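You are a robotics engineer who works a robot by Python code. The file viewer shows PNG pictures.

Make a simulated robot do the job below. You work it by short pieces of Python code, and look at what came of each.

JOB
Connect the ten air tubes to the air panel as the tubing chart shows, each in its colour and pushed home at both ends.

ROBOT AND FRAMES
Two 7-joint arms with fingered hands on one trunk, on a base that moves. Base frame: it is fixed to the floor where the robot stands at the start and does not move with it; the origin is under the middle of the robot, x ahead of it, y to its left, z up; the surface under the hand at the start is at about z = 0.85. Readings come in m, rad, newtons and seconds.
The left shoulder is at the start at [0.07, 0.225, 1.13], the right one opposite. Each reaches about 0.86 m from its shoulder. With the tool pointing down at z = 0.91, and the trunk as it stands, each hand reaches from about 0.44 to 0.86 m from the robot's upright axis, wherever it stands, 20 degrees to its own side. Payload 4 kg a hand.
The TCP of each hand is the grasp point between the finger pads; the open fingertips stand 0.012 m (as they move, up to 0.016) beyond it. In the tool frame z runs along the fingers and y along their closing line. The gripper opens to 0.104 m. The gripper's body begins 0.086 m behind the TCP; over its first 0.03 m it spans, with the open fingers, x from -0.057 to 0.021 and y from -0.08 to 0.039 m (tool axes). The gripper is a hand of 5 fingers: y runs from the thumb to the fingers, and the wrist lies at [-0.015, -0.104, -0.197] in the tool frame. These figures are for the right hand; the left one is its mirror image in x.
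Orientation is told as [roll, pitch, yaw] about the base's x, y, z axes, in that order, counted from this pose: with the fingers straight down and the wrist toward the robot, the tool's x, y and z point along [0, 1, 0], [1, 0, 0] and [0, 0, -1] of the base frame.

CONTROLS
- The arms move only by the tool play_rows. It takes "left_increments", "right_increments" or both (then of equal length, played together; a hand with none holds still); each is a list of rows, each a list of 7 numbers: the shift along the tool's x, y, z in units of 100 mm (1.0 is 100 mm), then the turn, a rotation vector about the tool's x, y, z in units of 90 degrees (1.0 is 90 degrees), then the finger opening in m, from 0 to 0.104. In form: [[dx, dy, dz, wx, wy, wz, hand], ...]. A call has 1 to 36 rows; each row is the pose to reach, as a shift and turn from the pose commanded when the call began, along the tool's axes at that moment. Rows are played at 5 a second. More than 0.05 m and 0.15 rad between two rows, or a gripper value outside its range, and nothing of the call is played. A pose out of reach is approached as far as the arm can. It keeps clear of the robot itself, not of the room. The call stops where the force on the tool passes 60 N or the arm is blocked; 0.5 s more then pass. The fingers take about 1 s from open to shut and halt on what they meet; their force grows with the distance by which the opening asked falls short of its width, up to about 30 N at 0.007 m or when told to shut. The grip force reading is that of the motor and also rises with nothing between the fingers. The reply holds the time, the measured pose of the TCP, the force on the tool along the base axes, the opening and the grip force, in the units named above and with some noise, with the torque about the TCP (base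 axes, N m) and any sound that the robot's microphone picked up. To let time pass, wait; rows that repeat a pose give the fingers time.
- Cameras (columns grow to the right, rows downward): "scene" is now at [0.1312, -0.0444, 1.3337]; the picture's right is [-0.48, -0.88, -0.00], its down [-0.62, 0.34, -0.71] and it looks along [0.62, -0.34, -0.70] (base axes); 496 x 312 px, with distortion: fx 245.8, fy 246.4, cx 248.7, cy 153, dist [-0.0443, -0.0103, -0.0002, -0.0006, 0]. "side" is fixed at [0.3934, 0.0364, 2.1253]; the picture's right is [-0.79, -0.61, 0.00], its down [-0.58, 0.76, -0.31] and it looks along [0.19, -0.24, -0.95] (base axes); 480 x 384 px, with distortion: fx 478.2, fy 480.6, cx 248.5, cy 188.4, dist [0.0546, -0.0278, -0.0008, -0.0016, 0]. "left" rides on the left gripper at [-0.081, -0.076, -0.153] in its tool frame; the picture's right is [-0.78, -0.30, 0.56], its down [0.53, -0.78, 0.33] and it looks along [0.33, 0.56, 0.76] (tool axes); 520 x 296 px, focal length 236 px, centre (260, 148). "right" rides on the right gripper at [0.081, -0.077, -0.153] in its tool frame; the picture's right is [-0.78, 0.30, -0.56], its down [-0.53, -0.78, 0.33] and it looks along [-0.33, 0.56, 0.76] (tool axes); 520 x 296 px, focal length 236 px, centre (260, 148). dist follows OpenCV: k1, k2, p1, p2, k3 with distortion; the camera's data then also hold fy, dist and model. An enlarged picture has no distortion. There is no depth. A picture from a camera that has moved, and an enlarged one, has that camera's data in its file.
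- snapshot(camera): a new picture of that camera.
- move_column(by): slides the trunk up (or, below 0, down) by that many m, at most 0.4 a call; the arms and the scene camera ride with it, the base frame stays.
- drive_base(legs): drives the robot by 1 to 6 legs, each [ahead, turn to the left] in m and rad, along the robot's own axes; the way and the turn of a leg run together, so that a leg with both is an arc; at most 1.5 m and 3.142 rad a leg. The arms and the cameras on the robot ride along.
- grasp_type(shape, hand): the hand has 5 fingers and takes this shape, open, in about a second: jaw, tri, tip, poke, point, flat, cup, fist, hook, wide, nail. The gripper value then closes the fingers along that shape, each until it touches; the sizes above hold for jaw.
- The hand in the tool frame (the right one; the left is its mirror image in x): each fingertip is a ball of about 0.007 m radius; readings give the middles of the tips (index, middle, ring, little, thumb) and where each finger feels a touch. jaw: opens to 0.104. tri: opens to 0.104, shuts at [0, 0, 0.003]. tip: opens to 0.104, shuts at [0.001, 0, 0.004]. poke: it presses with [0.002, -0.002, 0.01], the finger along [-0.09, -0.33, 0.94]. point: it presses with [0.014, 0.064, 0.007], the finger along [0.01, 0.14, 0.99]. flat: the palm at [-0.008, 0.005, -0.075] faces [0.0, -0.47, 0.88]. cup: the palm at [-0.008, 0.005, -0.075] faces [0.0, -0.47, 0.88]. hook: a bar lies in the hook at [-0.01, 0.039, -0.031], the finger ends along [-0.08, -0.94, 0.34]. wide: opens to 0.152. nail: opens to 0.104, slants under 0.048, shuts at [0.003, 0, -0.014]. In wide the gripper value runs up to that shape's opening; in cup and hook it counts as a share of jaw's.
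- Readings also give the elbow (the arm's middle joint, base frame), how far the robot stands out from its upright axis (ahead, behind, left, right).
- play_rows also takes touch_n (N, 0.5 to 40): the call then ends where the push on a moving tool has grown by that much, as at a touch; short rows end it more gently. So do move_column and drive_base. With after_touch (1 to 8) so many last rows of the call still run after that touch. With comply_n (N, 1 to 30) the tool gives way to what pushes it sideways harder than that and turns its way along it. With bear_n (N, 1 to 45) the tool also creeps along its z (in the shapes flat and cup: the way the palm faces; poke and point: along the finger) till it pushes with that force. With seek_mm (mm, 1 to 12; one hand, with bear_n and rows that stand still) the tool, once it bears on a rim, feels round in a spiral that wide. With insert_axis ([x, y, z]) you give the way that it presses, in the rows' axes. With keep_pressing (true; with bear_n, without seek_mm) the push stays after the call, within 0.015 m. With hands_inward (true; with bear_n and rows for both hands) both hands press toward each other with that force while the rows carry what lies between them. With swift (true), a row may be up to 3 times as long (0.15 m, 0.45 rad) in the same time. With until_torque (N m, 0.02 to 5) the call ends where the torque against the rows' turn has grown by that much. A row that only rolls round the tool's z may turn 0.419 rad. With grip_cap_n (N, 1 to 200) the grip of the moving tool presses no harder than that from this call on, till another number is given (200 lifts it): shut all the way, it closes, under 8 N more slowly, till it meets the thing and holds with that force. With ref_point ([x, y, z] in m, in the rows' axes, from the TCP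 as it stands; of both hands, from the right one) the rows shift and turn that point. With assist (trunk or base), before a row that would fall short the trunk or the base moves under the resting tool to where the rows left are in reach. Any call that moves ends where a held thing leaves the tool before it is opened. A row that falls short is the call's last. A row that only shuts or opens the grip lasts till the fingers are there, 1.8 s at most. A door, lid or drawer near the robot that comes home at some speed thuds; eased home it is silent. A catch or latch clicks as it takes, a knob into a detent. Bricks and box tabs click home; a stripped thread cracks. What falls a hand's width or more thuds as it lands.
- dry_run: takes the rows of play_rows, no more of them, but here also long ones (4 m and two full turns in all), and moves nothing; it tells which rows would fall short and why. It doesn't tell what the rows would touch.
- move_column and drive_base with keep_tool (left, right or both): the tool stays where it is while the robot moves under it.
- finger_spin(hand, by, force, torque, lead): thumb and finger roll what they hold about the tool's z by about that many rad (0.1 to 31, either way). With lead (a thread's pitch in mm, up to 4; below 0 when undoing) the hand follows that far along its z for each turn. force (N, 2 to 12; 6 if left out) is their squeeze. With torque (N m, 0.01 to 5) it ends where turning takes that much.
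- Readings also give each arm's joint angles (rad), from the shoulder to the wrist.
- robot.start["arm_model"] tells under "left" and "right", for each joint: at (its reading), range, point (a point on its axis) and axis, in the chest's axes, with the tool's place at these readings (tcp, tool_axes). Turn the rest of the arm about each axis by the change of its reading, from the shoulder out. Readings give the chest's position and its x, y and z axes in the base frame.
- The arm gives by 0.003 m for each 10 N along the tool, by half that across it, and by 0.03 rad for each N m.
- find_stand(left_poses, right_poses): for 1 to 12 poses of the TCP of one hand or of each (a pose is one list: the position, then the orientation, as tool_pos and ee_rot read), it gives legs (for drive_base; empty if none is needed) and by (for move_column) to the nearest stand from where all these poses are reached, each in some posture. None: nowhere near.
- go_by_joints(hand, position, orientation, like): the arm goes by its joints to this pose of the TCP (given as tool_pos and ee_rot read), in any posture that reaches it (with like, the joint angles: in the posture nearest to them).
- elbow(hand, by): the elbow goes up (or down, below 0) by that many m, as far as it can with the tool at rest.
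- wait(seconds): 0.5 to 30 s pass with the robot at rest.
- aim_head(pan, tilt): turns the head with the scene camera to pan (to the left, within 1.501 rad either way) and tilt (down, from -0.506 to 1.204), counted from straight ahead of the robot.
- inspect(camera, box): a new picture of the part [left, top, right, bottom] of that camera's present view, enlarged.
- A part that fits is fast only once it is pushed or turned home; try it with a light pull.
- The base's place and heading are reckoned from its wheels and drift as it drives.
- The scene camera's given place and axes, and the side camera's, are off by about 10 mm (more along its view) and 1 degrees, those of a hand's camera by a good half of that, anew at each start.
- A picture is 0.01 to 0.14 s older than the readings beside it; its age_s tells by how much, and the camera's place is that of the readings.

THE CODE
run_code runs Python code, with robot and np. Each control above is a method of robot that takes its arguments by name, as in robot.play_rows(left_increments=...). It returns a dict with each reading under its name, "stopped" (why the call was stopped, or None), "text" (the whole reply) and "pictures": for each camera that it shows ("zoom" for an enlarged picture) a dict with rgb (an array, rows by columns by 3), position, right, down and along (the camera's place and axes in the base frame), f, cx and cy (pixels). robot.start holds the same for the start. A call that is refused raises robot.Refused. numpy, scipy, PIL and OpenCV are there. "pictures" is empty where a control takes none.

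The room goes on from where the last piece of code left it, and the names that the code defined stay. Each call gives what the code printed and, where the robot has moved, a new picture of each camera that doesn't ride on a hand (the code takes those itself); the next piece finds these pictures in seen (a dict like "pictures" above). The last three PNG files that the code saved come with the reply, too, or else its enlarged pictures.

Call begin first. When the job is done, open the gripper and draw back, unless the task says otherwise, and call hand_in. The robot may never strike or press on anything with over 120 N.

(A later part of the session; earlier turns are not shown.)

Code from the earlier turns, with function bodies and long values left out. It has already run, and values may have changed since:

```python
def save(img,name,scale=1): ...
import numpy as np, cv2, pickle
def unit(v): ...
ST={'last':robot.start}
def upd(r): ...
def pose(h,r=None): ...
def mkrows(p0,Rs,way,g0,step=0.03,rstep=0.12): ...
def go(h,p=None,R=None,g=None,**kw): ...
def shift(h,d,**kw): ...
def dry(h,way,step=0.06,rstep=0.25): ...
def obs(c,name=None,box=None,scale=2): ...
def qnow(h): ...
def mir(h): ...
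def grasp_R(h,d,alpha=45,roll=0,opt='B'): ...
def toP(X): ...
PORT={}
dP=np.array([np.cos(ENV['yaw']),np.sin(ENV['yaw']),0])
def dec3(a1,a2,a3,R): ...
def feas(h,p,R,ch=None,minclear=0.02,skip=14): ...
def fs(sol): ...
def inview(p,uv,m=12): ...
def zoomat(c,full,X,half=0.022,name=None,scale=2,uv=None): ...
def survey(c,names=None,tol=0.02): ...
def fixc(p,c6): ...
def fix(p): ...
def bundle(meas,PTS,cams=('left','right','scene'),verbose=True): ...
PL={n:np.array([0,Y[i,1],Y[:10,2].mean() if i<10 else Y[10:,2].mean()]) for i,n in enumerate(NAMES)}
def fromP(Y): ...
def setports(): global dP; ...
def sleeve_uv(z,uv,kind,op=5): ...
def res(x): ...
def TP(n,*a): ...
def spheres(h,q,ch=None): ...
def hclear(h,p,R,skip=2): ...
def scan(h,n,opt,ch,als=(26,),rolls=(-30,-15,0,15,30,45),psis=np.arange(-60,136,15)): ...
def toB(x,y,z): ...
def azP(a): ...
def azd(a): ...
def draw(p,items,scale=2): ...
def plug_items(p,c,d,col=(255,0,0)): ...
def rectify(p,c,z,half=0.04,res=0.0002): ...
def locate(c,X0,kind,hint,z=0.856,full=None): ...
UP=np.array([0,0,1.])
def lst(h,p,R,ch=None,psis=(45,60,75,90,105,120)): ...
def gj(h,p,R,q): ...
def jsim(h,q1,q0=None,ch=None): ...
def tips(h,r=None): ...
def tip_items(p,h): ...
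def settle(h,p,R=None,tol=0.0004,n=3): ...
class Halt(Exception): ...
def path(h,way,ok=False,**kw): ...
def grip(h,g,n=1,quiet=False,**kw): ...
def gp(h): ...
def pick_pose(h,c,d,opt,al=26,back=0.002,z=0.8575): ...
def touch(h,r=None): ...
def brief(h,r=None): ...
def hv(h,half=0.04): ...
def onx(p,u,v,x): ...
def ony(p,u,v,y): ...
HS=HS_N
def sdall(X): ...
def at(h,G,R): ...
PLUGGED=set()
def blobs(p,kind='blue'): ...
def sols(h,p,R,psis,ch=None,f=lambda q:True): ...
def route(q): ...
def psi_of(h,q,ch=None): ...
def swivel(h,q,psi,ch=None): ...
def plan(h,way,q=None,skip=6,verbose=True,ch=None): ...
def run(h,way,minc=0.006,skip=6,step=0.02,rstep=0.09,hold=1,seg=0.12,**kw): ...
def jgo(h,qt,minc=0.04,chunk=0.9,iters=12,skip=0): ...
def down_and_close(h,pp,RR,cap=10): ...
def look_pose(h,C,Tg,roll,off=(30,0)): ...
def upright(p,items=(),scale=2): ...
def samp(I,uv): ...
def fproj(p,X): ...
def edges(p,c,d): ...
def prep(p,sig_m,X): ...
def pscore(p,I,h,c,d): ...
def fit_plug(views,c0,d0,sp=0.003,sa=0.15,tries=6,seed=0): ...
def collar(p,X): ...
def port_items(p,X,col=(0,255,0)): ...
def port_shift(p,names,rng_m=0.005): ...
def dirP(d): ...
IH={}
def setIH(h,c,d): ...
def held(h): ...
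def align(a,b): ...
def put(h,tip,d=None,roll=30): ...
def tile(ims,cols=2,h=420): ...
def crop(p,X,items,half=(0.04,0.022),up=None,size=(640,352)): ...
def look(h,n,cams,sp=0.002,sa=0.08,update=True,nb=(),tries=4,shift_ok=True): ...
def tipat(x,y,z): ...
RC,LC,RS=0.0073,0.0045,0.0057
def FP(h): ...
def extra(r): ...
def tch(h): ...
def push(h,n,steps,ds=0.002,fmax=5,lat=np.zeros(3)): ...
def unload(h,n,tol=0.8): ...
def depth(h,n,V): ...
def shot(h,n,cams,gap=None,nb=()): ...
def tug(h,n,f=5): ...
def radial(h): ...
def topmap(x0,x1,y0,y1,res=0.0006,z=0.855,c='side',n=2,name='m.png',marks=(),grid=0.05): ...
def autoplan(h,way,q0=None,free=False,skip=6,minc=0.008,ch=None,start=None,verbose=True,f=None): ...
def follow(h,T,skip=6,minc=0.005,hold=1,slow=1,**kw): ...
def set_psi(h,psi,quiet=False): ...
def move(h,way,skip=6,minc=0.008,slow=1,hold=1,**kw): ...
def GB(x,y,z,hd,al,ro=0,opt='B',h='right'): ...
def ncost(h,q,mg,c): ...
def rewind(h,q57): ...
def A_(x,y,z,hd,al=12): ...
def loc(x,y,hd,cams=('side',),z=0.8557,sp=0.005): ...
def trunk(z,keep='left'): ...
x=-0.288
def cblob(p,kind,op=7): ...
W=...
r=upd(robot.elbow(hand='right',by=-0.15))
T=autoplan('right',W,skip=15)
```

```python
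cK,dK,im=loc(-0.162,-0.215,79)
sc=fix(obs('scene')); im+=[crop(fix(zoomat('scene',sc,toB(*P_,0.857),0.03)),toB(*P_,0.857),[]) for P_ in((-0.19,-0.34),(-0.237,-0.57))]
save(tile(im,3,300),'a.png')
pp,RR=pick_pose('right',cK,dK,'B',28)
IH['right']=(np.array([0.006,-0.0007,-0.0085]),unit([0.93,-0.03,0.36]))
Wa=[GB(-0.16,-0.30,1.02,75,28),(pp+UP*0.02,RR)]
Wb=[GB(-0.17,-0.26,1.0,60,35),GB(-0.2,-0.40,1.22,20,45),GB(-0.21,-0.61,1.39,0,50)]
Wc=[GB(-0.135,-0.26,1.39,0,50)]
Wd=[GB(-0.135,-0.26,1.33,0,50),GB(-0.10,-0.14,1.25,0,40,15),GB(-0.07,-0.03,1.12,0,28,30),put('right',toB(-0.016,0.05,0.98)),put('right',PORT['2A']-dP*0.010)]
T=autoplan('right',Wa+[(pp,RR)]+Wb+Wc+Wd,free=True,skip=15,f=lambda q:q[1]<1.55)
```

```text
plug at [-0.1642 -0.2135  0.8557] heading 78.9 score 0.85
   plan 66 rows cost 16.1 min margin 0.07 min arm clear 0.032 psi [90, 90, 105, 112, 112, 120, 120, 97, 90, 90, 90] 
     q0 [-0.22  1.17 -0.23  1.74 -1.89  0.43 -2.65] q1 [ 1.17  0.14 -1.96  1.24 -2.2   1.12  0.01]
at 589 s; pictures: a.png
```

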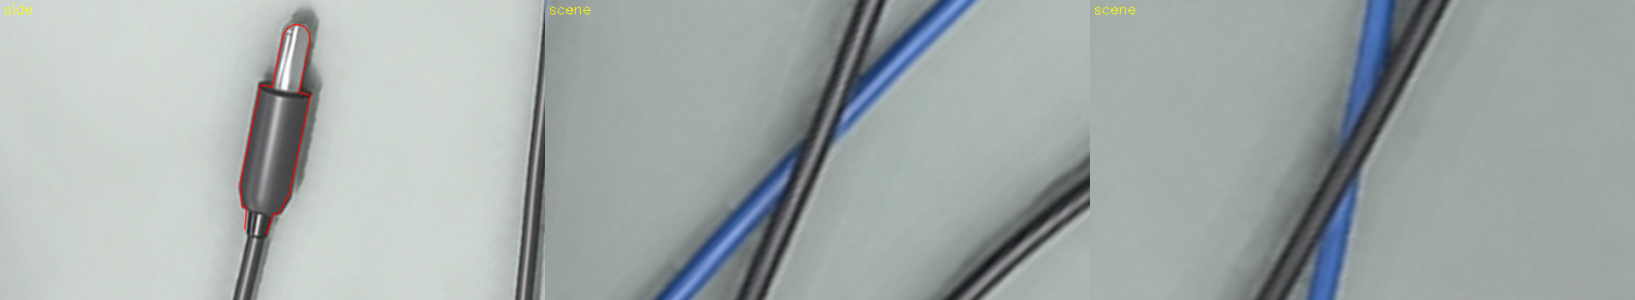

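```python
print([(i,t[3].round(2)) for i,t in enumerate(T) if t[4]<0.2][::2])
Wb=[GB(-0.17,-0.26,1.0,60,35,5),GB(-0.2,-0.40,1.22,20,42,25),GB(-0.21,-0.61,1.39,0,45,30)]
Wc=[GB(-0.135,-0.26,1.39,0,45,35)]
Wd=[GB(-0.135,-0.26,1.33,0,45,35),GB(-0.10,-0.14,1.25,0,38,35),GB(-0.07,-0.03,1.12,0,28,30),put('right',toB(-0.016,0.05,0.98)),put('right',PORT['2A']-dP*0.010)]
T=autoplan('right',Wa+[(pp,RR)]+Wb+Wc+Wd,free=True,skip=15,f=lambda q:q[1]<1.55)
def rewind(h,q57,qs=(0.7,1.25,-0.3,1.6)):
    """change the wrist posture with the hand high and free"""
    q=qnow(h).copy(); s=np.sign(q[5]); q[:4]=qs; q[5]=0.55*s; jgo(h,q)
    q=qnow(h).copy(); q[4]=q57[0]; q[6]=q57[2]; q[5]=0.55*s; jgo(h,q)
    if np.sign(q57[1])!=s:
        q=qnow(h).copy(); q[5]=q57[1]; jgo(h,q,chunk=3)
rewind('right',(-1.9,0.8,-2.0))
```

```text
[(39, array([ 0.16,  1.23,  0.31,  2.34, -2.56,  1.77, -1.01])), (41, array([ 0.89,  1.38, -0.55,  2.4 , -2.48,  1.83, -0.69])), (43, array([ 1.92,  1.25, -1.66,  2.42, -2.35,  1.87, -0.37])), (45, array([ 1.61,  1.27, -1.58,  2.45, -2.55,  1.85, -0.31])), (47, array([ 1.56,  1.13, -1.57,  2.4 , -2.47,  1.88, -0.2 ])), (49, array([ 1.53,  1.  , -1.58,  2.34, -2.39,  1.87, -0.1 ])), (51, array([ 1.51,  0.89, -1.59,  2.26, -2.32,  1.82, -0.02]))]
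   plan 65 rows cost 11.2 min margin 0.21 min arm clear 0.032 psi [90, 90, 97, 97, 112, 120, 120, 112, 105, 90, 90] 
     q0 [-0.22  1.17 -0.23  1.74 -1.89  0.43 -2.65] q1 [ 1.17  0.14 -1.96  1.24 -2.2   1.12  0.01]
   jgo -> [ 0.632  1.075 -0.051  1.593  1.258 -0.733 -1.22 ] psi 132 [ 0.6572 -0.5094  1.4191]
   jgo -> [ 0.721  1.269 -0.333  1.595 -1.656 -0.754 -2.059] psi 116 [ 0.5261 -0.4929  1.6833]
   jgo -> [ 0.887  1.349 -0.571  1.592 -1.569  0.719 -2.053] psi 109 [ 0.6288 -0.4333  1.3984]
at 611 s; pictures: scene, side
```

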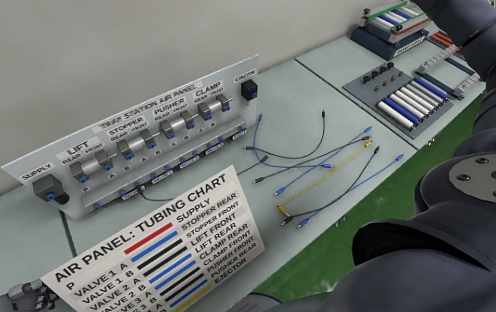

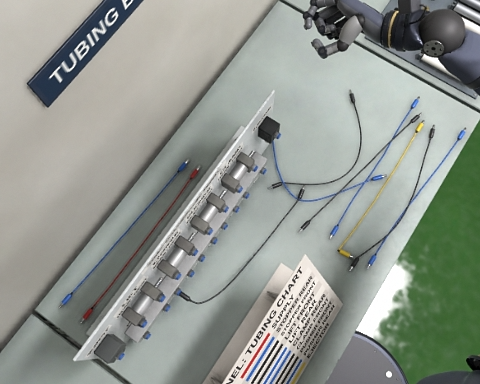

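```python
FQ=lambda q:q[1]<1.55
def move(h,way,skip=6,minc=0.008,slow=1,hold=1,then=(),**kw):
    T=autoplan(h,list(way)+list(then),skip=skip,minc=minc,f=FQ)
    if T is None: raise Halt('no plan')
    if len(then):
        p0,Rs=pose(h); T=T[:1+len(mkrows(p0,Rs,way,0,0.03,0.11))]
    follow(h,T,skip=skip,minc=min(minc,0.005),slow=slow,hold=hold,**kw)
pp,RR=pick_pose('right',cK,dK,'B',25,back=0.001)
Wa=[GB(-0.14,-0.33,1.15,50,28),GB(-0.16,-0.27,1.0,75,26),(pp+UP*0.02,RR)]
move('right',Wa,skip=15,then=[(pp,RR)]+Wb[:1])
ims=down_and_close('right',pp,RR,cap=8); save(tile(ims,3,300),'a.png')
```

```text
plan 28 rows cost 2.7 min margin 0.30 min arm clear 0.141 psi [109, 112, 105, 105, 97, 90, 90, 90, 90, 90, 97, 97, 97, 97] 
     q0 [ 0.89  1.35 -0.57  1.59 -1.57  0.72 -2.05] q1 [-0.31  1.03 -0.18  1.86 -2.4   0.49 -1.99]
t=620.2 right p=[ 0.4555 -0.3003  0.8632] e=[ 0.437 -0.002 -0.127] F=[-0.1 -0.2 -0.7] gap=0.0233 gf=0.0
   q [-0.02  0.84 -0.57  1.5  -2.31  0.33 -2.57] psi 102 (0.057, 'table', 15)
t=620.6 right p=[ 0.4544 -0.301   0.8635] e=[ 0.437 -0.002 -0.127] F=[ 1.   0.  -0.6] gap=0.0233 gf=0.0
   q [-0.019  0.84  -0.567  1.499 -2.304  0.33  -2.569] psi 102 (0.056, 'table', 15)
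t=623.5 right p=[ 0.4562 -0.3015  0.8435] e=[ 0.433  0.    -0.129] F=[-0.6  0.7  2.2] gap=0.0234 gf=0.1
   right_touch: [[-0.0022, 0.0168, -0.0083], -, -, -, [-0.002, -0.0223, -0.0086]]
   stopped in row 8 (right hand): the force on the tool changed by as much as was asked; the commanded pose now lies on the row's line, as far along as the tool got
   grip point [ 0.4544 -0.304   0.8577] wanted [ 0.4533 -0.304   0.8575]
t=626.3 right p=[ 0.4557 -0.3015  0.8419] e=[ 0.433  0.    -0.129] F=[-0.1 -0.5  2.3] gap=0.0068 gf=6.2
   right_touch: [[0.0026, 0.0055, -0.0117], -, -, -, [0.0023, -0.0079, -0.0142]]
t=628.9 right p=[ 0.4552 -0.3014  0.8589] e=[ 0.433  0.002 -0.129] F=[-0.2  0.  -0.4] gap=0.0056 gf=3.6
   right_touch: [[0.0036, 0.0043, -0.0138], -, -, -, [0.0023, -0.0068, -0.0132]]
at 629 s; pictures: scene, side, a.png
```

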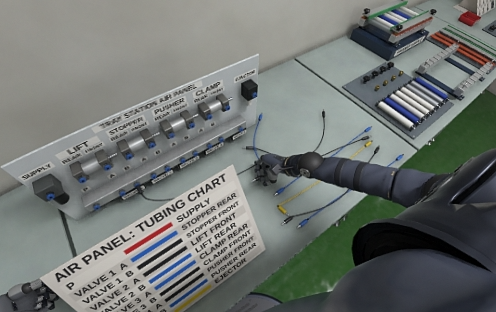

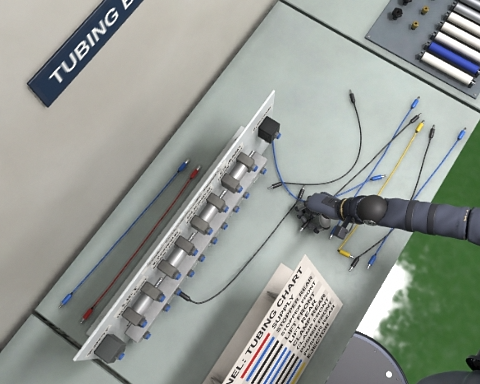

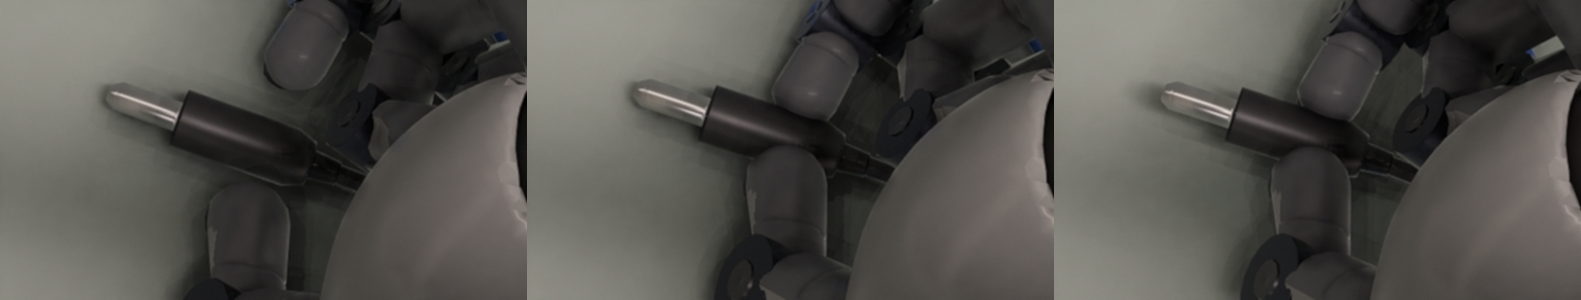

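```python
move('right',Wb+Wc,skip=15,slow=1.5,then=Wd); upd(robot.wait(seconds=4)); brief('right')
sd=fix(obs('side')); sc=fix(obs('scene'))
X=toB(-0.17,-0.26,0.92); a=fix(zoomat('side',sd,X,0.1)); b=fix(zoomat('scene',sc,X,0.1)); zh=hv('right',0.03)
c,d=held('right'); c,d,s=fit_plug([zh],c,d,0.002,0.15,3); print(s); setIH('right',c,d)
save(tile([draw(a,[(X,(255,0,0))]),draw(b,[(X,(255,0,0))]),draw(zh,plug_items(zh,c,d))],3,360),'a.png')
```

```text
plan 58 rows cost 9.9 min margin 0.22 min arm clear 0.031 psi [101, 97, 97, 112, 120, 120, 120, 112, 105, 90, 90, 90] 
     q0 [-0.01  0.83 -0.58  1.48 -2.3   0.32 -2.57] q1 [ 1.18  0.14 -1.95  1.24 -2.19  1.12  0.01]
t=642.6 right p=[ 0.4915 -0.3413  1.3807] e=[ 0.785  0.612 -1.503] F=[-0.1 -0.7 -0.1] gap=0.0041 gf=3.4
   right_touch: [[0.0009, 0.0031, -0.0084], -, -, -, [0.0027, -0.0074, -0.011]]
   q [ 0.96  1.23 -0.38  2.22 -1.94  1.84 -0.48] psi 119 (0.287, 'rib', 18)
t=646.6 right p=[ 0.4912 -0.3408  1.3811] e=[ 0.785  0.609 -1.501] F=[ 0.2 -0.3 -0.8] gap=0.0041 gf=3.5
   right_touch: [[0.0009, 0.0038, -0.0092], -, -, -, [0.0027, -0.0068, -0.0112]]
[np.float64(0.608), np.float64(0.608), np.float64(0.607)]
   in hand [ 0.0067  0.0001 -0.0097] [0.9183 0.0279 0.3948] lean 23.3
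at 647 s; pictures: scene, side, a.png
```

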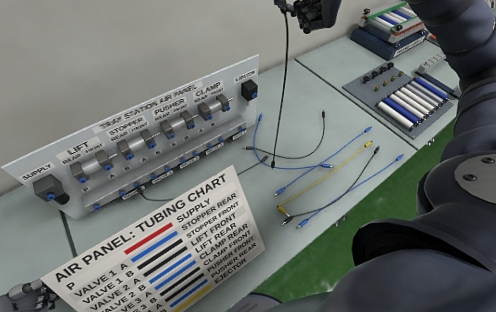

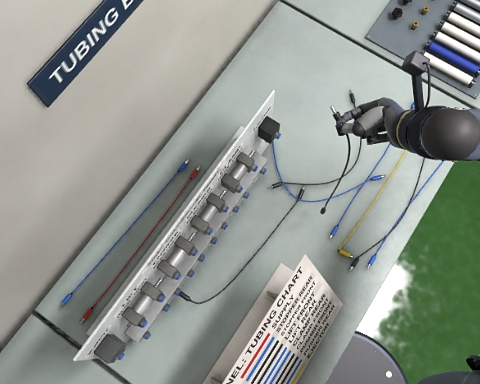

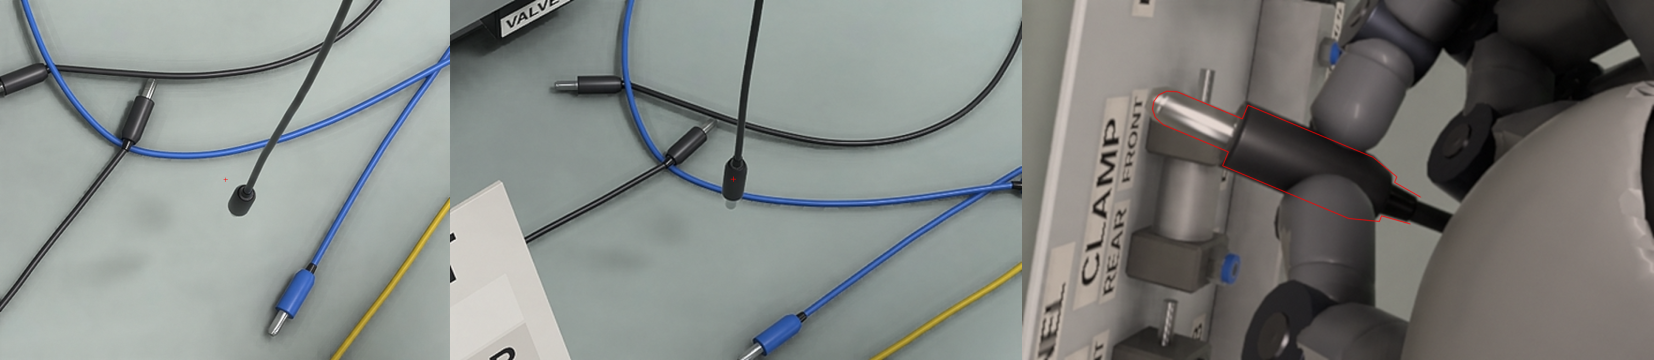

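```python
Wd=[GB(-0.137,-0.30,1.36,0,45,35),GB(-0.13,-0.26,1.315,0,45,35),GB(-0.10,-0.14,1.25,0,38,35),GB(-0.07,-0.03,1.12,0,28,30),put('right',toB(-0.016,0.05,0.98)),put('right',PORT['2A']-dP*0.010)]
move('right',Wd,skip=2,slow=1.5,hold=2,then=[put('right',PORT['2A']+dP*0.012)])
ims,tip,V=look('right','2A',['right','left','side'],nb=('2B',),sp=0.003,sa=0.15); save(tile(ims,3,340),'a.png')
```

```text
plan 26 rows cost 4.8 min margin 0.22 min arm clear 0.019 psi [118, 112, 112, 105, 105, 97, 90, 90, 90, 90, 90, 90, 82] 
     q0 [ 0.96  1.23 -0.37  2.22 -1.94  1.84 -0.48] q1 [ 1.16  0.12 -1.95  1.18 -2.25  1.07 -0.02]
t=656.9 right p=[ 0.5565 -0.0032  0.9211] e=[ 0.421  0.523 -1.477] F=[ 0.5  0.3 -1. ] gap=0.0043 gf=3.6
   right_touch: [[0.0017, 0.0031, -0.0093], -, -, -, [0.0016, -0.0069, -0.0114]]
   q [ 1.06  0.18 -1.8   1.28 -2.39  1.18 -0.03] psi 93 (0.014, 'chart', 26)
   right shift mm [-0.  -1.4] q 0.67
   left shift mm [ 1.1 -3.6] q 0.51
   side shift mm [-0.  -0.1] q 0.47
   tip-port mm [-10.3  -1.4   6.7] yaw,pitch [-4.6 10.5] score [0.596, 0.504, 0.504]
   in hand [ 0.0066 -0.0016 -0.0099] [ 0.9779 -0.0014  0.2091] lean 12.1
at 657 s; pictures: scene, side, a.png
```

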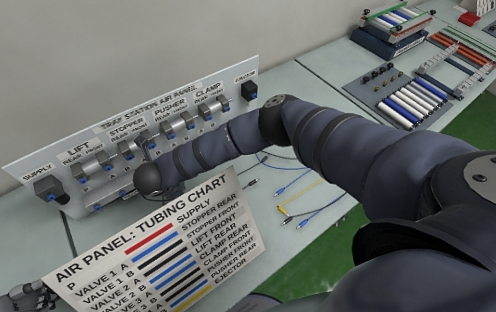

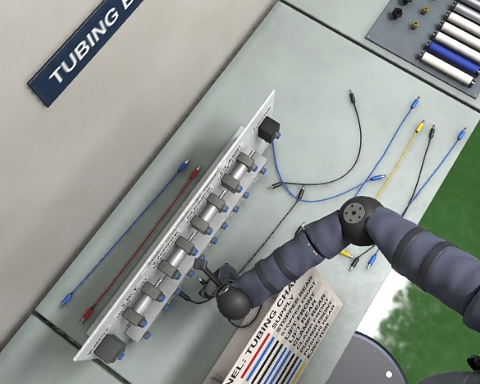

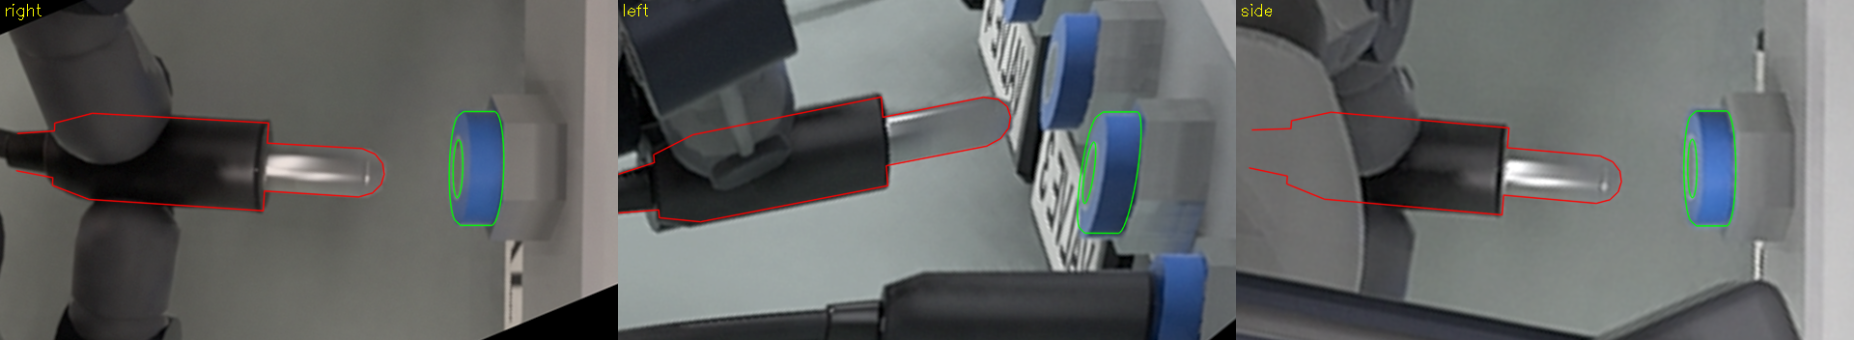

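```python
set_psi('right',72)
for pit in(0,3,6):
    d=unit(dP*np.cos(np.radians(pit))+UP*np.sin(np.radians(pit)))
    print(pit,[(ro,[hclear('right',*put('right',PORT['2A']+dP*x,d,ro),2) for x in(0.0,0.009)]) for ro in(22,28)])
```

```text
psi 71 [ 1.267  0.098 -2.145  1.272 -2.169  1.004  0.141]
0 [(22, [(0.006, 'upper', 22), (0.006, 'upper', 22)]), (28, [(0.006, 'upper', 22), (0.006, 'upper', 22)])]
3 [(22, [(0.007, 'upper', 22), (0.006, 'upper', 22)]), (28, [(0.008, 'upper', 22), (0.007, 'upper', 22)])]
6 [(22, [(0.011, 'upper', 22), (0.007, 'upper', 22)]), (28, [(0.012, 'upper', 22), (0.008, 'upper', 22)])]
at 658 s; pictures: scene, side
```

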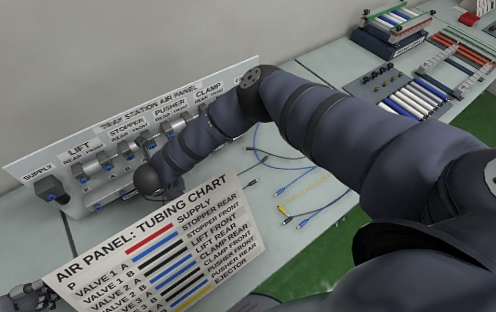

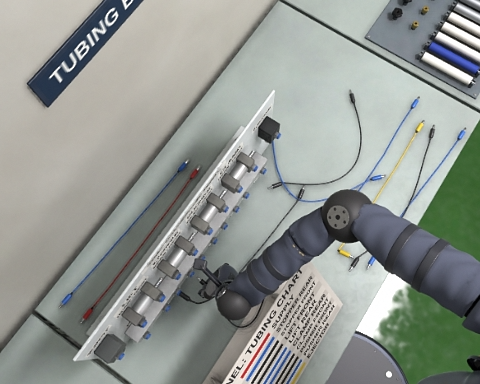

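```python
def dd(pit): return unit(dP*np.cos(np.radians(pit))+UP*np.sin(np.radians(pit)))
go('right',*put('right',PORT['2A']-dP*0.008,dd(2),27),step=0.004,rstep=0.04,hold=2,touch_n=4)
ims,tip,V=look('right','2A',['right','left','side'],nb=('2B',))
go('right',*put('right',PORT['2A']-dP*0.002,dd(2),27),step=0.003,rstep=0.04,hold=2,touch_n=4)
ims,tip,V=look('right','2A',['right','left','side'],nb=('2B',))
Xc=spheres('right',qnow('right'))[22,:3]; v=fix(zoomat('left',fix(obs('left')),Xc,0.05)); ims.append(crop(v,Xc,[],half=(0.08,0.05)))
save(tile(ims,2,340),'a.png')
```

```text
t=659.5 right p=[ 0.5563 -0.0057  0.9187] e=[ 0.251  0.474 -1.486] F=[-0.6  0.   0.3] gap=0.0042 gf=3.5
   right_touch: [[0.0026, 0.0028, -0.0092], -, -, -, [0.003, -0.0077, -0.0108]]
   right shift mm [ 1.1 -0.6] q 0.64
   left shift mm [ 1.1 -3.4] q 0.48
   side shift mm [-0.1 -0. ] q 0.54
   tip-port mm [-7.8  0.1 -0.7] yaw,pitch [-0.6  3.1] score [0.657, 0.657, 0.657]
   in hand [ 0.0066 -0.0022 -0.0083] [ 0.9818 -0.0007  0.19  ] lean 11.0
t=660.5 right p=[ 0.5608 -0.0049  0.9187] e=[ 0.228  0.472 -1.481] F=[ 0.3 -0.4 -0.6] gap=0.0042 gf=3.3
   right_touch: [[0.0024, 0.0036, -0.0093], -, -, -, [0.0031, -0.007, -0.0119]]
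   right shift mm [ 0.6 -0.4] q 0.60
   left shift mm [ 1.  -3.5] q 0.47
   side shift mm [-0.1 -0.1] q 0.51
   tip-port mm [-2.2  0.2 -0.2] yaw,pitch [0.4 1.8] score [0.686, 0.686, 0.686]
   in hand [ 0.0077 -0.0018 -0.0097] [ 0.9815 -0.0018  0.1917] lean 11.0
at 661 s; pictures: scene, side, a.png
```

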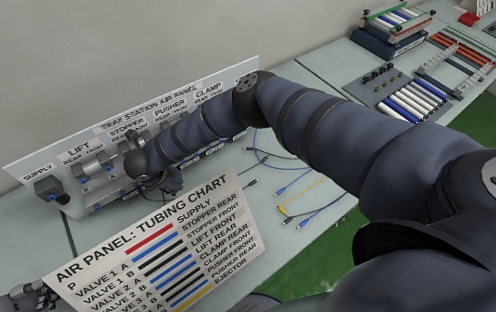

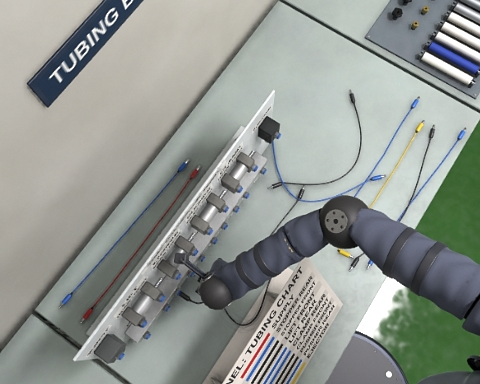

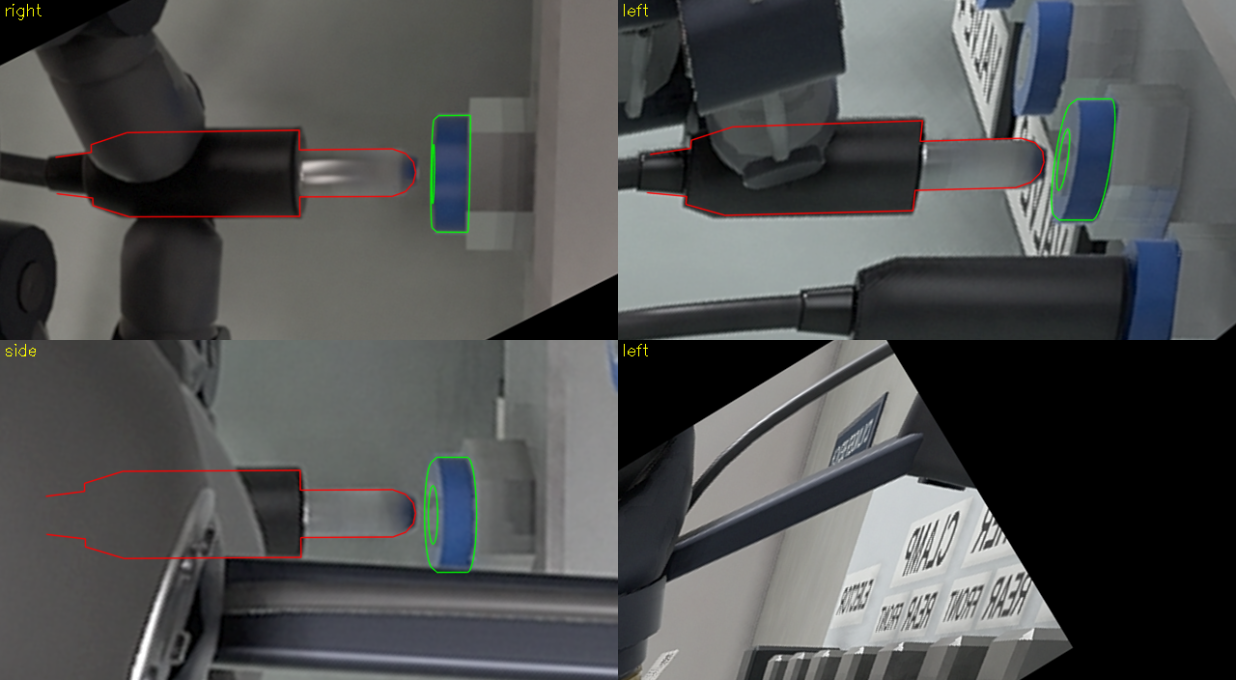

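```python
lib22=r'''
HS[22]=[0.084,-0.082,-0.162,0.021]
def push(h,n,steps,ds=0.002,fmax=5,upto=None,log=None):
    out=[]; snap=False
    for i in range(steps):
        r=shift(h,dP*ds,step=0.003,hold=3,quiet=True); F=FP(h); c,d=held(h); x=(toP(c+d*0.029)[0]-PL[n])[0]; ex=extra(r)
        out.append('%.1f:%.1f'%(x*1000,-F[0])+(' '+' '.join(ex) if ex else ''))
        if any('snap' in e or 'click' in e for e in ex): snap=True; break
        if np.linalg.norm(F)>fmax or (upto is not None and x>upto): break
    print('   push (mm:N)',' | '.join(out),' F',F.round(1),'gf',r[h+'_grasp_force'],'gap',r[h+'_finger_gap']); return snap
def gap_of(h,n,cams):
    """stem left showing, by sliding the plug's outline along the port's axis"""
    V=[]
    for k in cams:
        v=fix(zoomat(k,fix(obs(k)),PORT[n]-dP*0.012,0.025)); w,s,q=port_shift(v,[n]); V.append(w if q>0.25 else v)
    gs=np.arange(-0.001,0.014,0.00025); sc=np.zeros(len(gs))
    for v in V:
        I,hh=prep(v,0.00025,PORT[n]); vv=unit(PORT[n]-v['position']); nn=unit(np.cross(dP,vv)); m=np.cross(nn,dP); m*=-np.sign(m@vv)
        for i,g in enumerate(gs):
            a=np.array([-0.0048,-0.004,-0.002,0,0.002,0.004,0.0048])[:,None]; P=PORT[n]-dP*g+nn*a+m*np.sqrt(RS**2-a*a)
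            body=np.vstack([samp(I,fproj(v,P-dP*x)) for x in(0.0008,0.0016)]).reshape(2,7,3).mean(0); ref=np.mean([samp(I,fproj(v,P-dP*x)) for x in(0.003,0.004)],0)
            sc[i]+=np.linalg.norm(samp(I,fproj(v,P+dP*0.0008))-body,axis=1).mean()-np.linalg.norm(ref-body,axis=1).mean()*1.5
    ok=np.where(sc>0.55*sc.max())[0]; j=ok.max()
    while j>0 and sc[j-1]>sc[j]: j-=1
    g=gs[j]; return g,[crop(v,PORT[n]-dP*0.012,plug_items(v,PORT[n]-dP*(0.014+g),dP),half=(0.03,0.02)) for v in V]
def start_in(h,n):
    s=push(h,n,6,0.002,fmax=3.0,upto=0.0045)
    grip(h,0.0,n=4,grip_cap_n=13,quiet=True)
    return s or push(h,n,5,0.002,fmax=5.5,upto=0.0115)
def regrip(h,n,gap,al,roll,opt,cap=20,s=-0.0065):
    unload(h,n); c,d=held(h); p,R=pose(h); grip(h,0.018,n=5,quiet=True)
    cpl=PORT[n]-dP*(0.014+gap); R2=grasp_R(h,dP,al,roll*mir(h),opt)
    run(h,[at(h,cpl+dP*s-radial_of(R2)*0.0005,R2)],skip=2,hold=2,step=0.004,rstep=0.05,minc=0.002,touch_n=5)
    grip(h,0.0,n=9,grip_cap_n=cap); p,R=pose(h); IH[h]=(R.T@(cpl-p),R.T@dP)
def radial_of(R):
    z=-R[:,2]; return unit(z-dP*(z@dP))
'''
open('lib22.py','w').write(lib22); exec(lib22)
s=start_in('right','2A')
g,ims=gap_of('right','2A',['right','left']); print('gap',g)
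save(tile(ims,2,300),'a.png')
```

```text
push (mm:N) 1.0:0.2 | 2.7:-0.2 | 4.2:1.3 | 5.5:1.9  F [-1.9 -0.4 -0.4] gf 3.6 gap 0.0043
   push (mm:N) 6.0:2.9 | 8.8:3.3 | 11.7:3.6  F [-3.6 -0.3  0. ] gf 12.8 gap 0.0033
gap 0.00625
at 669 s; pictures: scene, side, a.png
```

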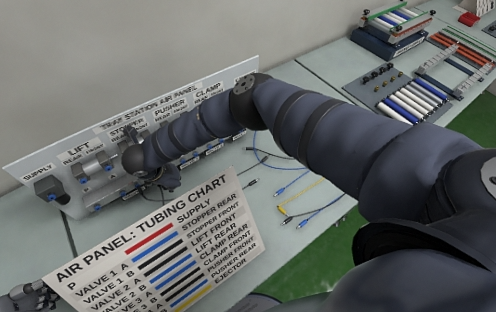

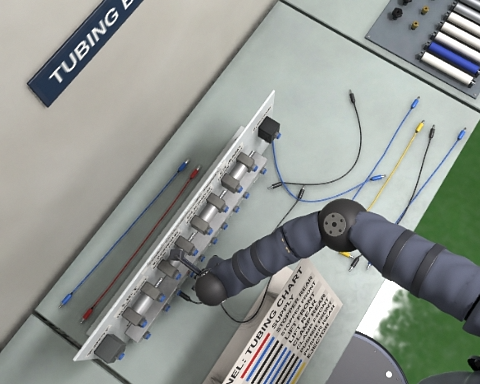

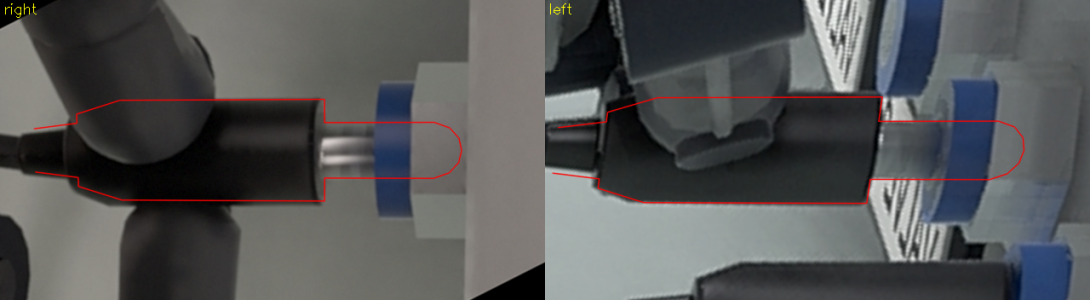

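```python
def finish(h,n,cams,al=22,roll=30,opt='B',regr=True):
    g,_=gap_of(h,n,cams); print('   stem showing mm %.1f'%(g*1000))
    if regr: regrip(h,n,g,al,roll,opt)
    else: grip(h,0.0,n=5,grip_cap_n=20,quiet=True)
    s=push(h,n,13,0.0015,fmax=21)
    if s: push(h,n,1,0.001)
    g,ims=gap_of(h,n,cams); print('   snap',s,'stem showing mm %.1f'%(g*1000))
    if s:
        tug(h,n); g,im2=gap_of(h,n,cams[:1]); print('   after tug mm %.1f'%(g*1000)); ims+=im2
        unload(h,n); grip(h,0.02,n=5,quiet=True); PLUGGED.add(n)
        p,R=pose(h); run(h,[(p+radial_of(R)*0.024-dP*0.004,R)],skip=2,step=0.008,minc=0.0)
    return s,ims
s,ims=finish('right','2A',['right','left'])
save(tile(ims,3,300),'a.png')
```

```text
stem showing mm 6.2
   unloaded [0.2 0.5 0.6]
t=674.6 right p=[0.5729 0.0006 0.9185] e=[ 0.383  0.525 -1.499] F=[0.1 0.8 0.1] gap=0.0188 gf=0.1
   q [ 1.229  0.08  -2.075  1.161 -2.119  1.014  0.012] psi 74 (0.02, 'lports', 2)
t=677.4 right p=[0.5732 0.0005 0.9188] e=[ 0.383  0.525 -1.499] F=[ 0.6 -0.1  0.4] gap=0.0058 gf=8.9
   right_touch: [[0.0026, 0.004, -0.0111], -, -, -, [0.0032, -0.0075, -0.0119]]
   push (mm:N) 9.0:1.3 | 8.9:3.8 | 9.1:6.2 | 9.4:8.0 | 10.3:9.8 | 10.7:10.1 | 12.9:12.3 | 13.4:13.7 | 13.5:15.9 | 14.5:15.9 | 15.6:16.4 | 17.8:16.1 | 20.4:13.5  F [-13.5  -1.6   3.8] gf 19.7 gap 0.0062
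   snap False stem showing mm 1.5
at 689 s; pictures: scene, side, a.png
```

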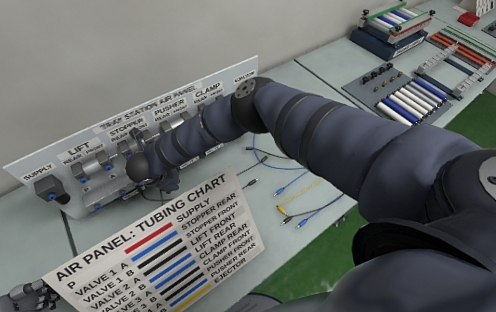

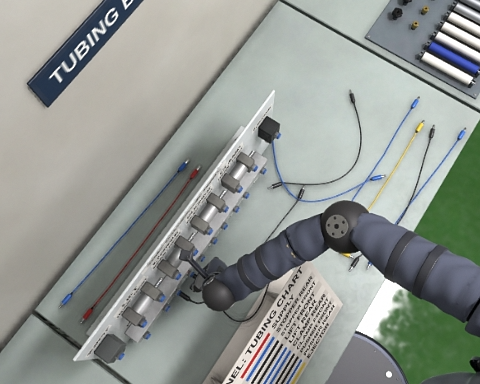

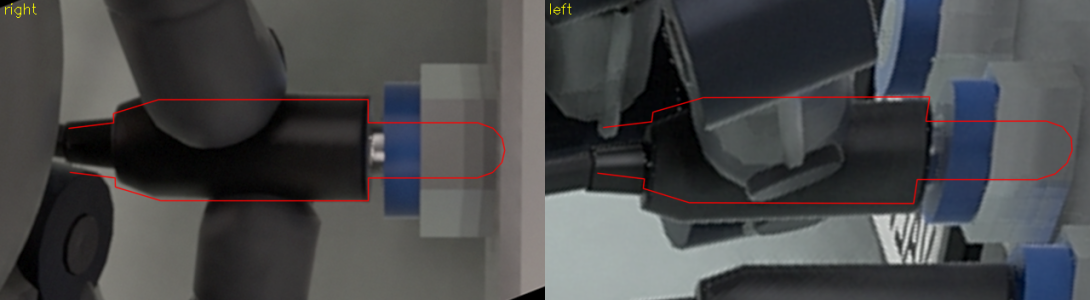

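```python
lib23=r'''
def push(h,n,steps,ds=0.002,fmax=5,upto=None):
    out=[]; snap=False; F=np.zeros(3); ey=np.cross(UP,dP)
    for i in range(steps):
        lat=np.clip(np.sign(F[1:])*np.maximum(np.abs(F[1:])-0.6,0)*0.0003,-0.0007,0.0007)
        r=shift(h,dP*ds+ey*lat[0]+UP*lat[1],step=0.003,hold=3,quiet=True); F=FP(h); c,d=held(h); x=(toP(c+d*0.029)[0]-PL[n])[0]; ex=extra(r)
        out.append('%.1f:%.1f'%(x*1000,-F[0])+(' '+' '.join(ex) if ex else ''))
        if any('snap' in e or 'click' in e for e in ex): snap=True; break
        if np.linalg.norm(F)>fmax or (upto is not None and x>upto): break
    print('   push (mm:N)',' | '.join(out),' F',F.round(1),'gf',r[h+'_grasp_force'],'gap',r[h+'_finger_gap']); return snap
def finish(h,n,cams,al=22,roll=30,opt='B',regr=True,s0=-0.012,cap=24):
    g,_=gap_of(h,n,cams); print('   stem showing mm %.1f'%(g*1000))
    if regr: regrip(h,n,g,al,roll,opt,cap=cap,s=s0)
    grip(h,0.0,n=5,grip_cap_n=cap,quiet=True); im0=shot(h,n,cams[:1])
    s=push(h,n,16,0.0015,fmax=27,upto=0.023)
    if s: push(h,n,1,0.0007)
    g,ims=gap_of(h,n,cams); print('   snap',s,'stem showing mm %.1f'%(g*1000))
    if s: ims+=release(h,n,cams)
    return s,im0+ims
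def release(h,n,cams):
    tug(h,n); g,im2=gap_of(h,n,cams[:1]); print('   after tug mm %.1f'%(g*1000))
    unload(h,n); grip(h,0.02,n=5,quiet=True); PLUGGED.add(n)
    p,R=pose(h); run(h,[(p+radial_of(R)*0.024-dP*0.004,R)],skip=2,step=0.008,minc=0.0); return im2
'''
open('lib23.py','w').write(lib23); exec(lib23)
s,ims=finish('right','2A',['right','left'])
save(tile(ims,2,280),'a.png')
```

```text
stem showing mm 1.5
   unloaded [-0.5  0.3  2.8]
t=698.7 right p=[ 0.5715 -0.0009  0.9175] e=[ 0.383  0.522 -1.499] F=[-0.5 -0.2  0.8] gap=0.0181 gf=0.0
   q [ 1.225  0.086 -2.073  1.164 -2.124  1.014  0.012] psi 74 (0.02, 'plug1B', 3)
t=701.5 right p=[ 0.5701 -0.0013  0.9162] e=[ 0.385  0.521 -1.495] F=[ 0.3 -0.5  1.2] gap=0.0024 gf=23.8
   right_touch: [[0.0047, 0.0027, -0.0091], -, -, -, [0.0057, -0.0071, -0.0097]]
   push (mm:N) 13.5:2.7 | 13.7:4.4 | 13.9:7.0 | 14.4:9.1 | 14.8:10.4 | 15.8:12.1 | 15.9:14.6 | 16.0:16.0 | 16.3:18.2 | 17.1:20.6 | 17.6:22.1 | 18.9:22.1 | 18.3:24.0 | 20.5:25.3 | 20.7:26.3 | 22.4:27.8  F [-27.8  -1.4   2.2] gf 24.0 gap 0.0036
   snap False stem showing mm -0.2
at 717 s; pictures: scene, side, a.png
```

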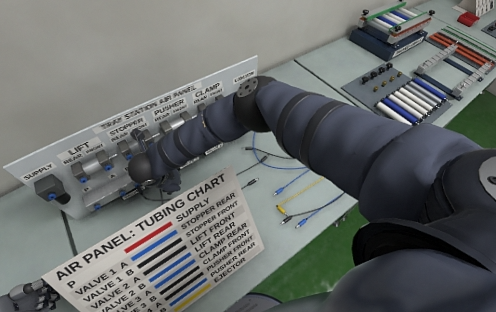

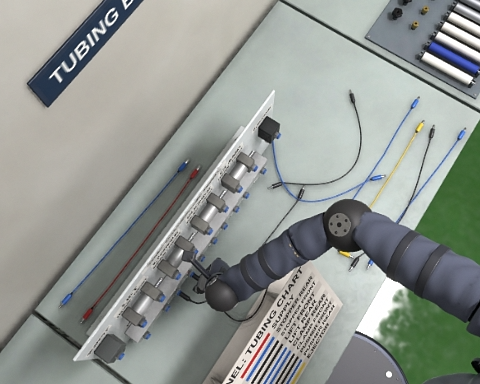

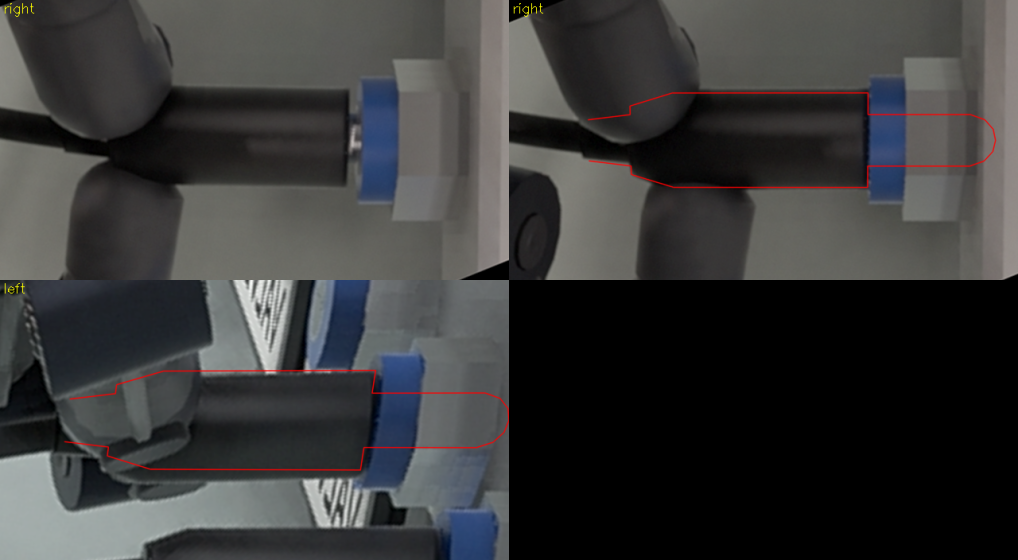

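```python
SOUNDS=[]
def upd(r):
    if r.get('right_tool_pos') is not None: ST['last']=r
    for l in r['text'].split('\n'):
        if 'heard' in l: SOUNDS.append((r.get('time'),l)); print('   **',r.get('time'),l)
    return r
def unload(h,n,tol=0.8):
    for i in range(14):
        F=FP(h)
        if abs(F[0])<tol: break
        shift(h,dP*np.clip(F[0]*0.0004,-0.003,0.003),hold=3,quiet=True)
    print('   unloaded',FP(h).round(1))
unload('right','2A'); g0,i0=gap_of('right','2A',['right']); print(g0)
regrip('right','2A',g0,22,30,'B',cap=14,s=-0.003); upd(robot.wait(seconds=0.6))
tug('right','2A',f=6); g,i1=gap_of('right','2A',['right','left']); print(g)
save(tile(i0+i1,3,300),'a.png')
```

```text
unloaded [-0.1  1.8  0. ]
0.001
   unloaded [-0.1  1.8  0. ]
t=728.4 right p=[ 0.5814 -0.001   0.9168] e=[ 0.384  0.524 -1.497] F=[0.2 0.1 0. ] gap=0.0187 gf=0.2
   q [ 1.218  0.072 -2.063  1.115 -2.107  1.005 -0.028] psi 75 (0.012, 'lports', 2)
t=731.3 right p=[ 0.5817 -0.0019  0.9174] e=[ 0.379  0.524 -1.504] F=[ 1.5 -1.  -1. ] gap=0.0047 gf=14.2
   right_touch: [[0.0067, 0.0039, -0.0104], -, -, -, [0.0019, -0.0072, -0.0137]]
   unloaded [0.7 0.3 0.8]
   tug [5.4 1.2 0.6] hand moved mm -3.7
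-0.00025
at 737 s; pictures: scene, side, a.png
```

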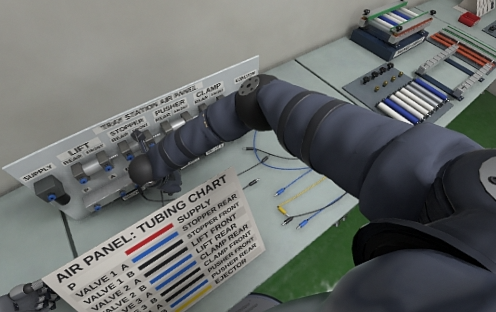

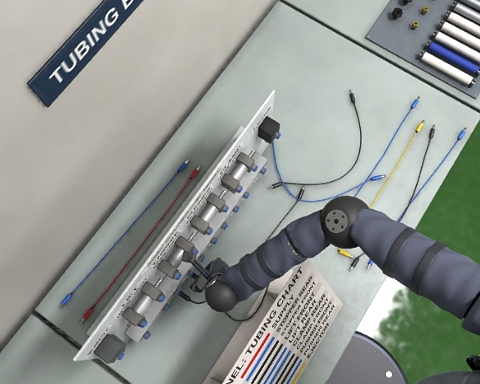

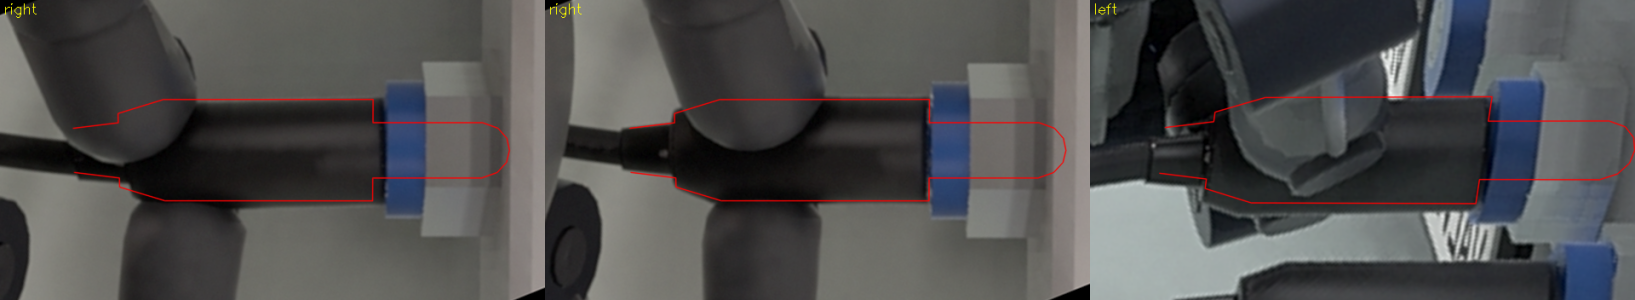

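```python
for i in range(4):
    shift('right',-dP*0.0012,hold=3,quiet=True); F=FP('right'); print(F.round(1),ST['last']['right_grasp_force'])
    if F[0]>9.5: break
f=fix(obs('right')); ims=[]
for n in('2A','1B'):
    v=fix(zoomat('right',f,PORT[n],0.012)); ims.append(crop(v,PORT[n],[],half=(0.015,0.01)))
f=fix(obs('left'))
for n in('2A','1B'):
    v=fix(zoomat('left',f,PORT[n],0.012)); v=port_shift(v,[n])[0]; ims.append(crop(v,PORT[n],[],half=(0.015,0.01)))
save(tile(ims,2,300),'a.png')
```

```text
[6.  1.  0.6] 14.0
[7.7 0.5 0.1] 14.1
[8.7 0.1 0.5] 13.8
[9.3 0.4 0.4] 13.8
at 741 s; pictures: scene, side, a.png
```

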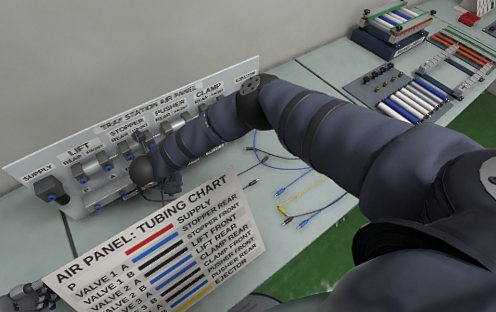

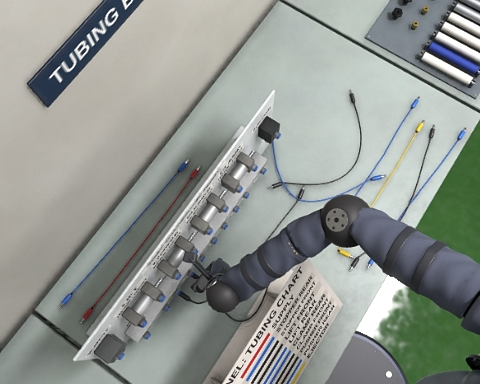

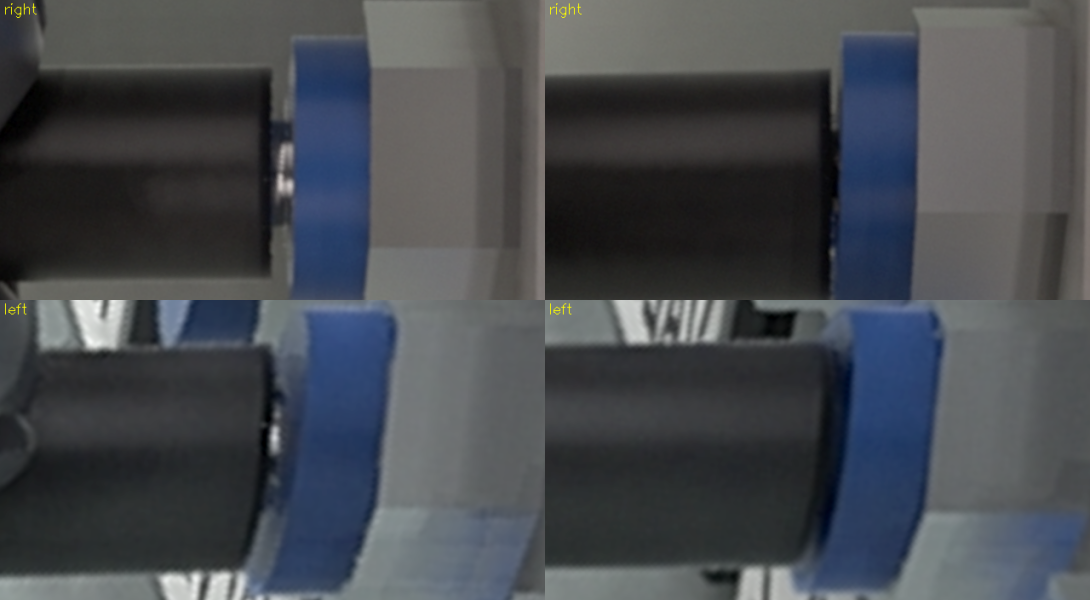

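```python
def closeup(h,n):
    v=fix(zoomat(h,fix(obs(h)),PORT[n],0.012)); return crop(v,PORT[n],[],half=(0.015,0.01),size=(450,260))
ims=[]
for i in range(3):
    shift('right',-dP*0.0012,hold=3,quiet=True); F=FP('right'); print(F.round(1),ST['last']['right_grasp_force'],(pose('right')[0]@dP*1000).round(1)); ims.append(closeup('right','2A'))
    if F[0]>13: break
unload('right','2A'); ims.append(closeup('right','2A'))
save(tile(ims,4,260),'a.png')
```

```text
[9.4 0.2 0.4] 14.1 573.6
[9.7 0.3 0.3] 14.4 572.7
[ 9.8 -0.4  0.3] 14.0 572.8
   unloaded [ 0.4 -0.4  0.9]
at 749 s; pictures: scene, side, a.png
```

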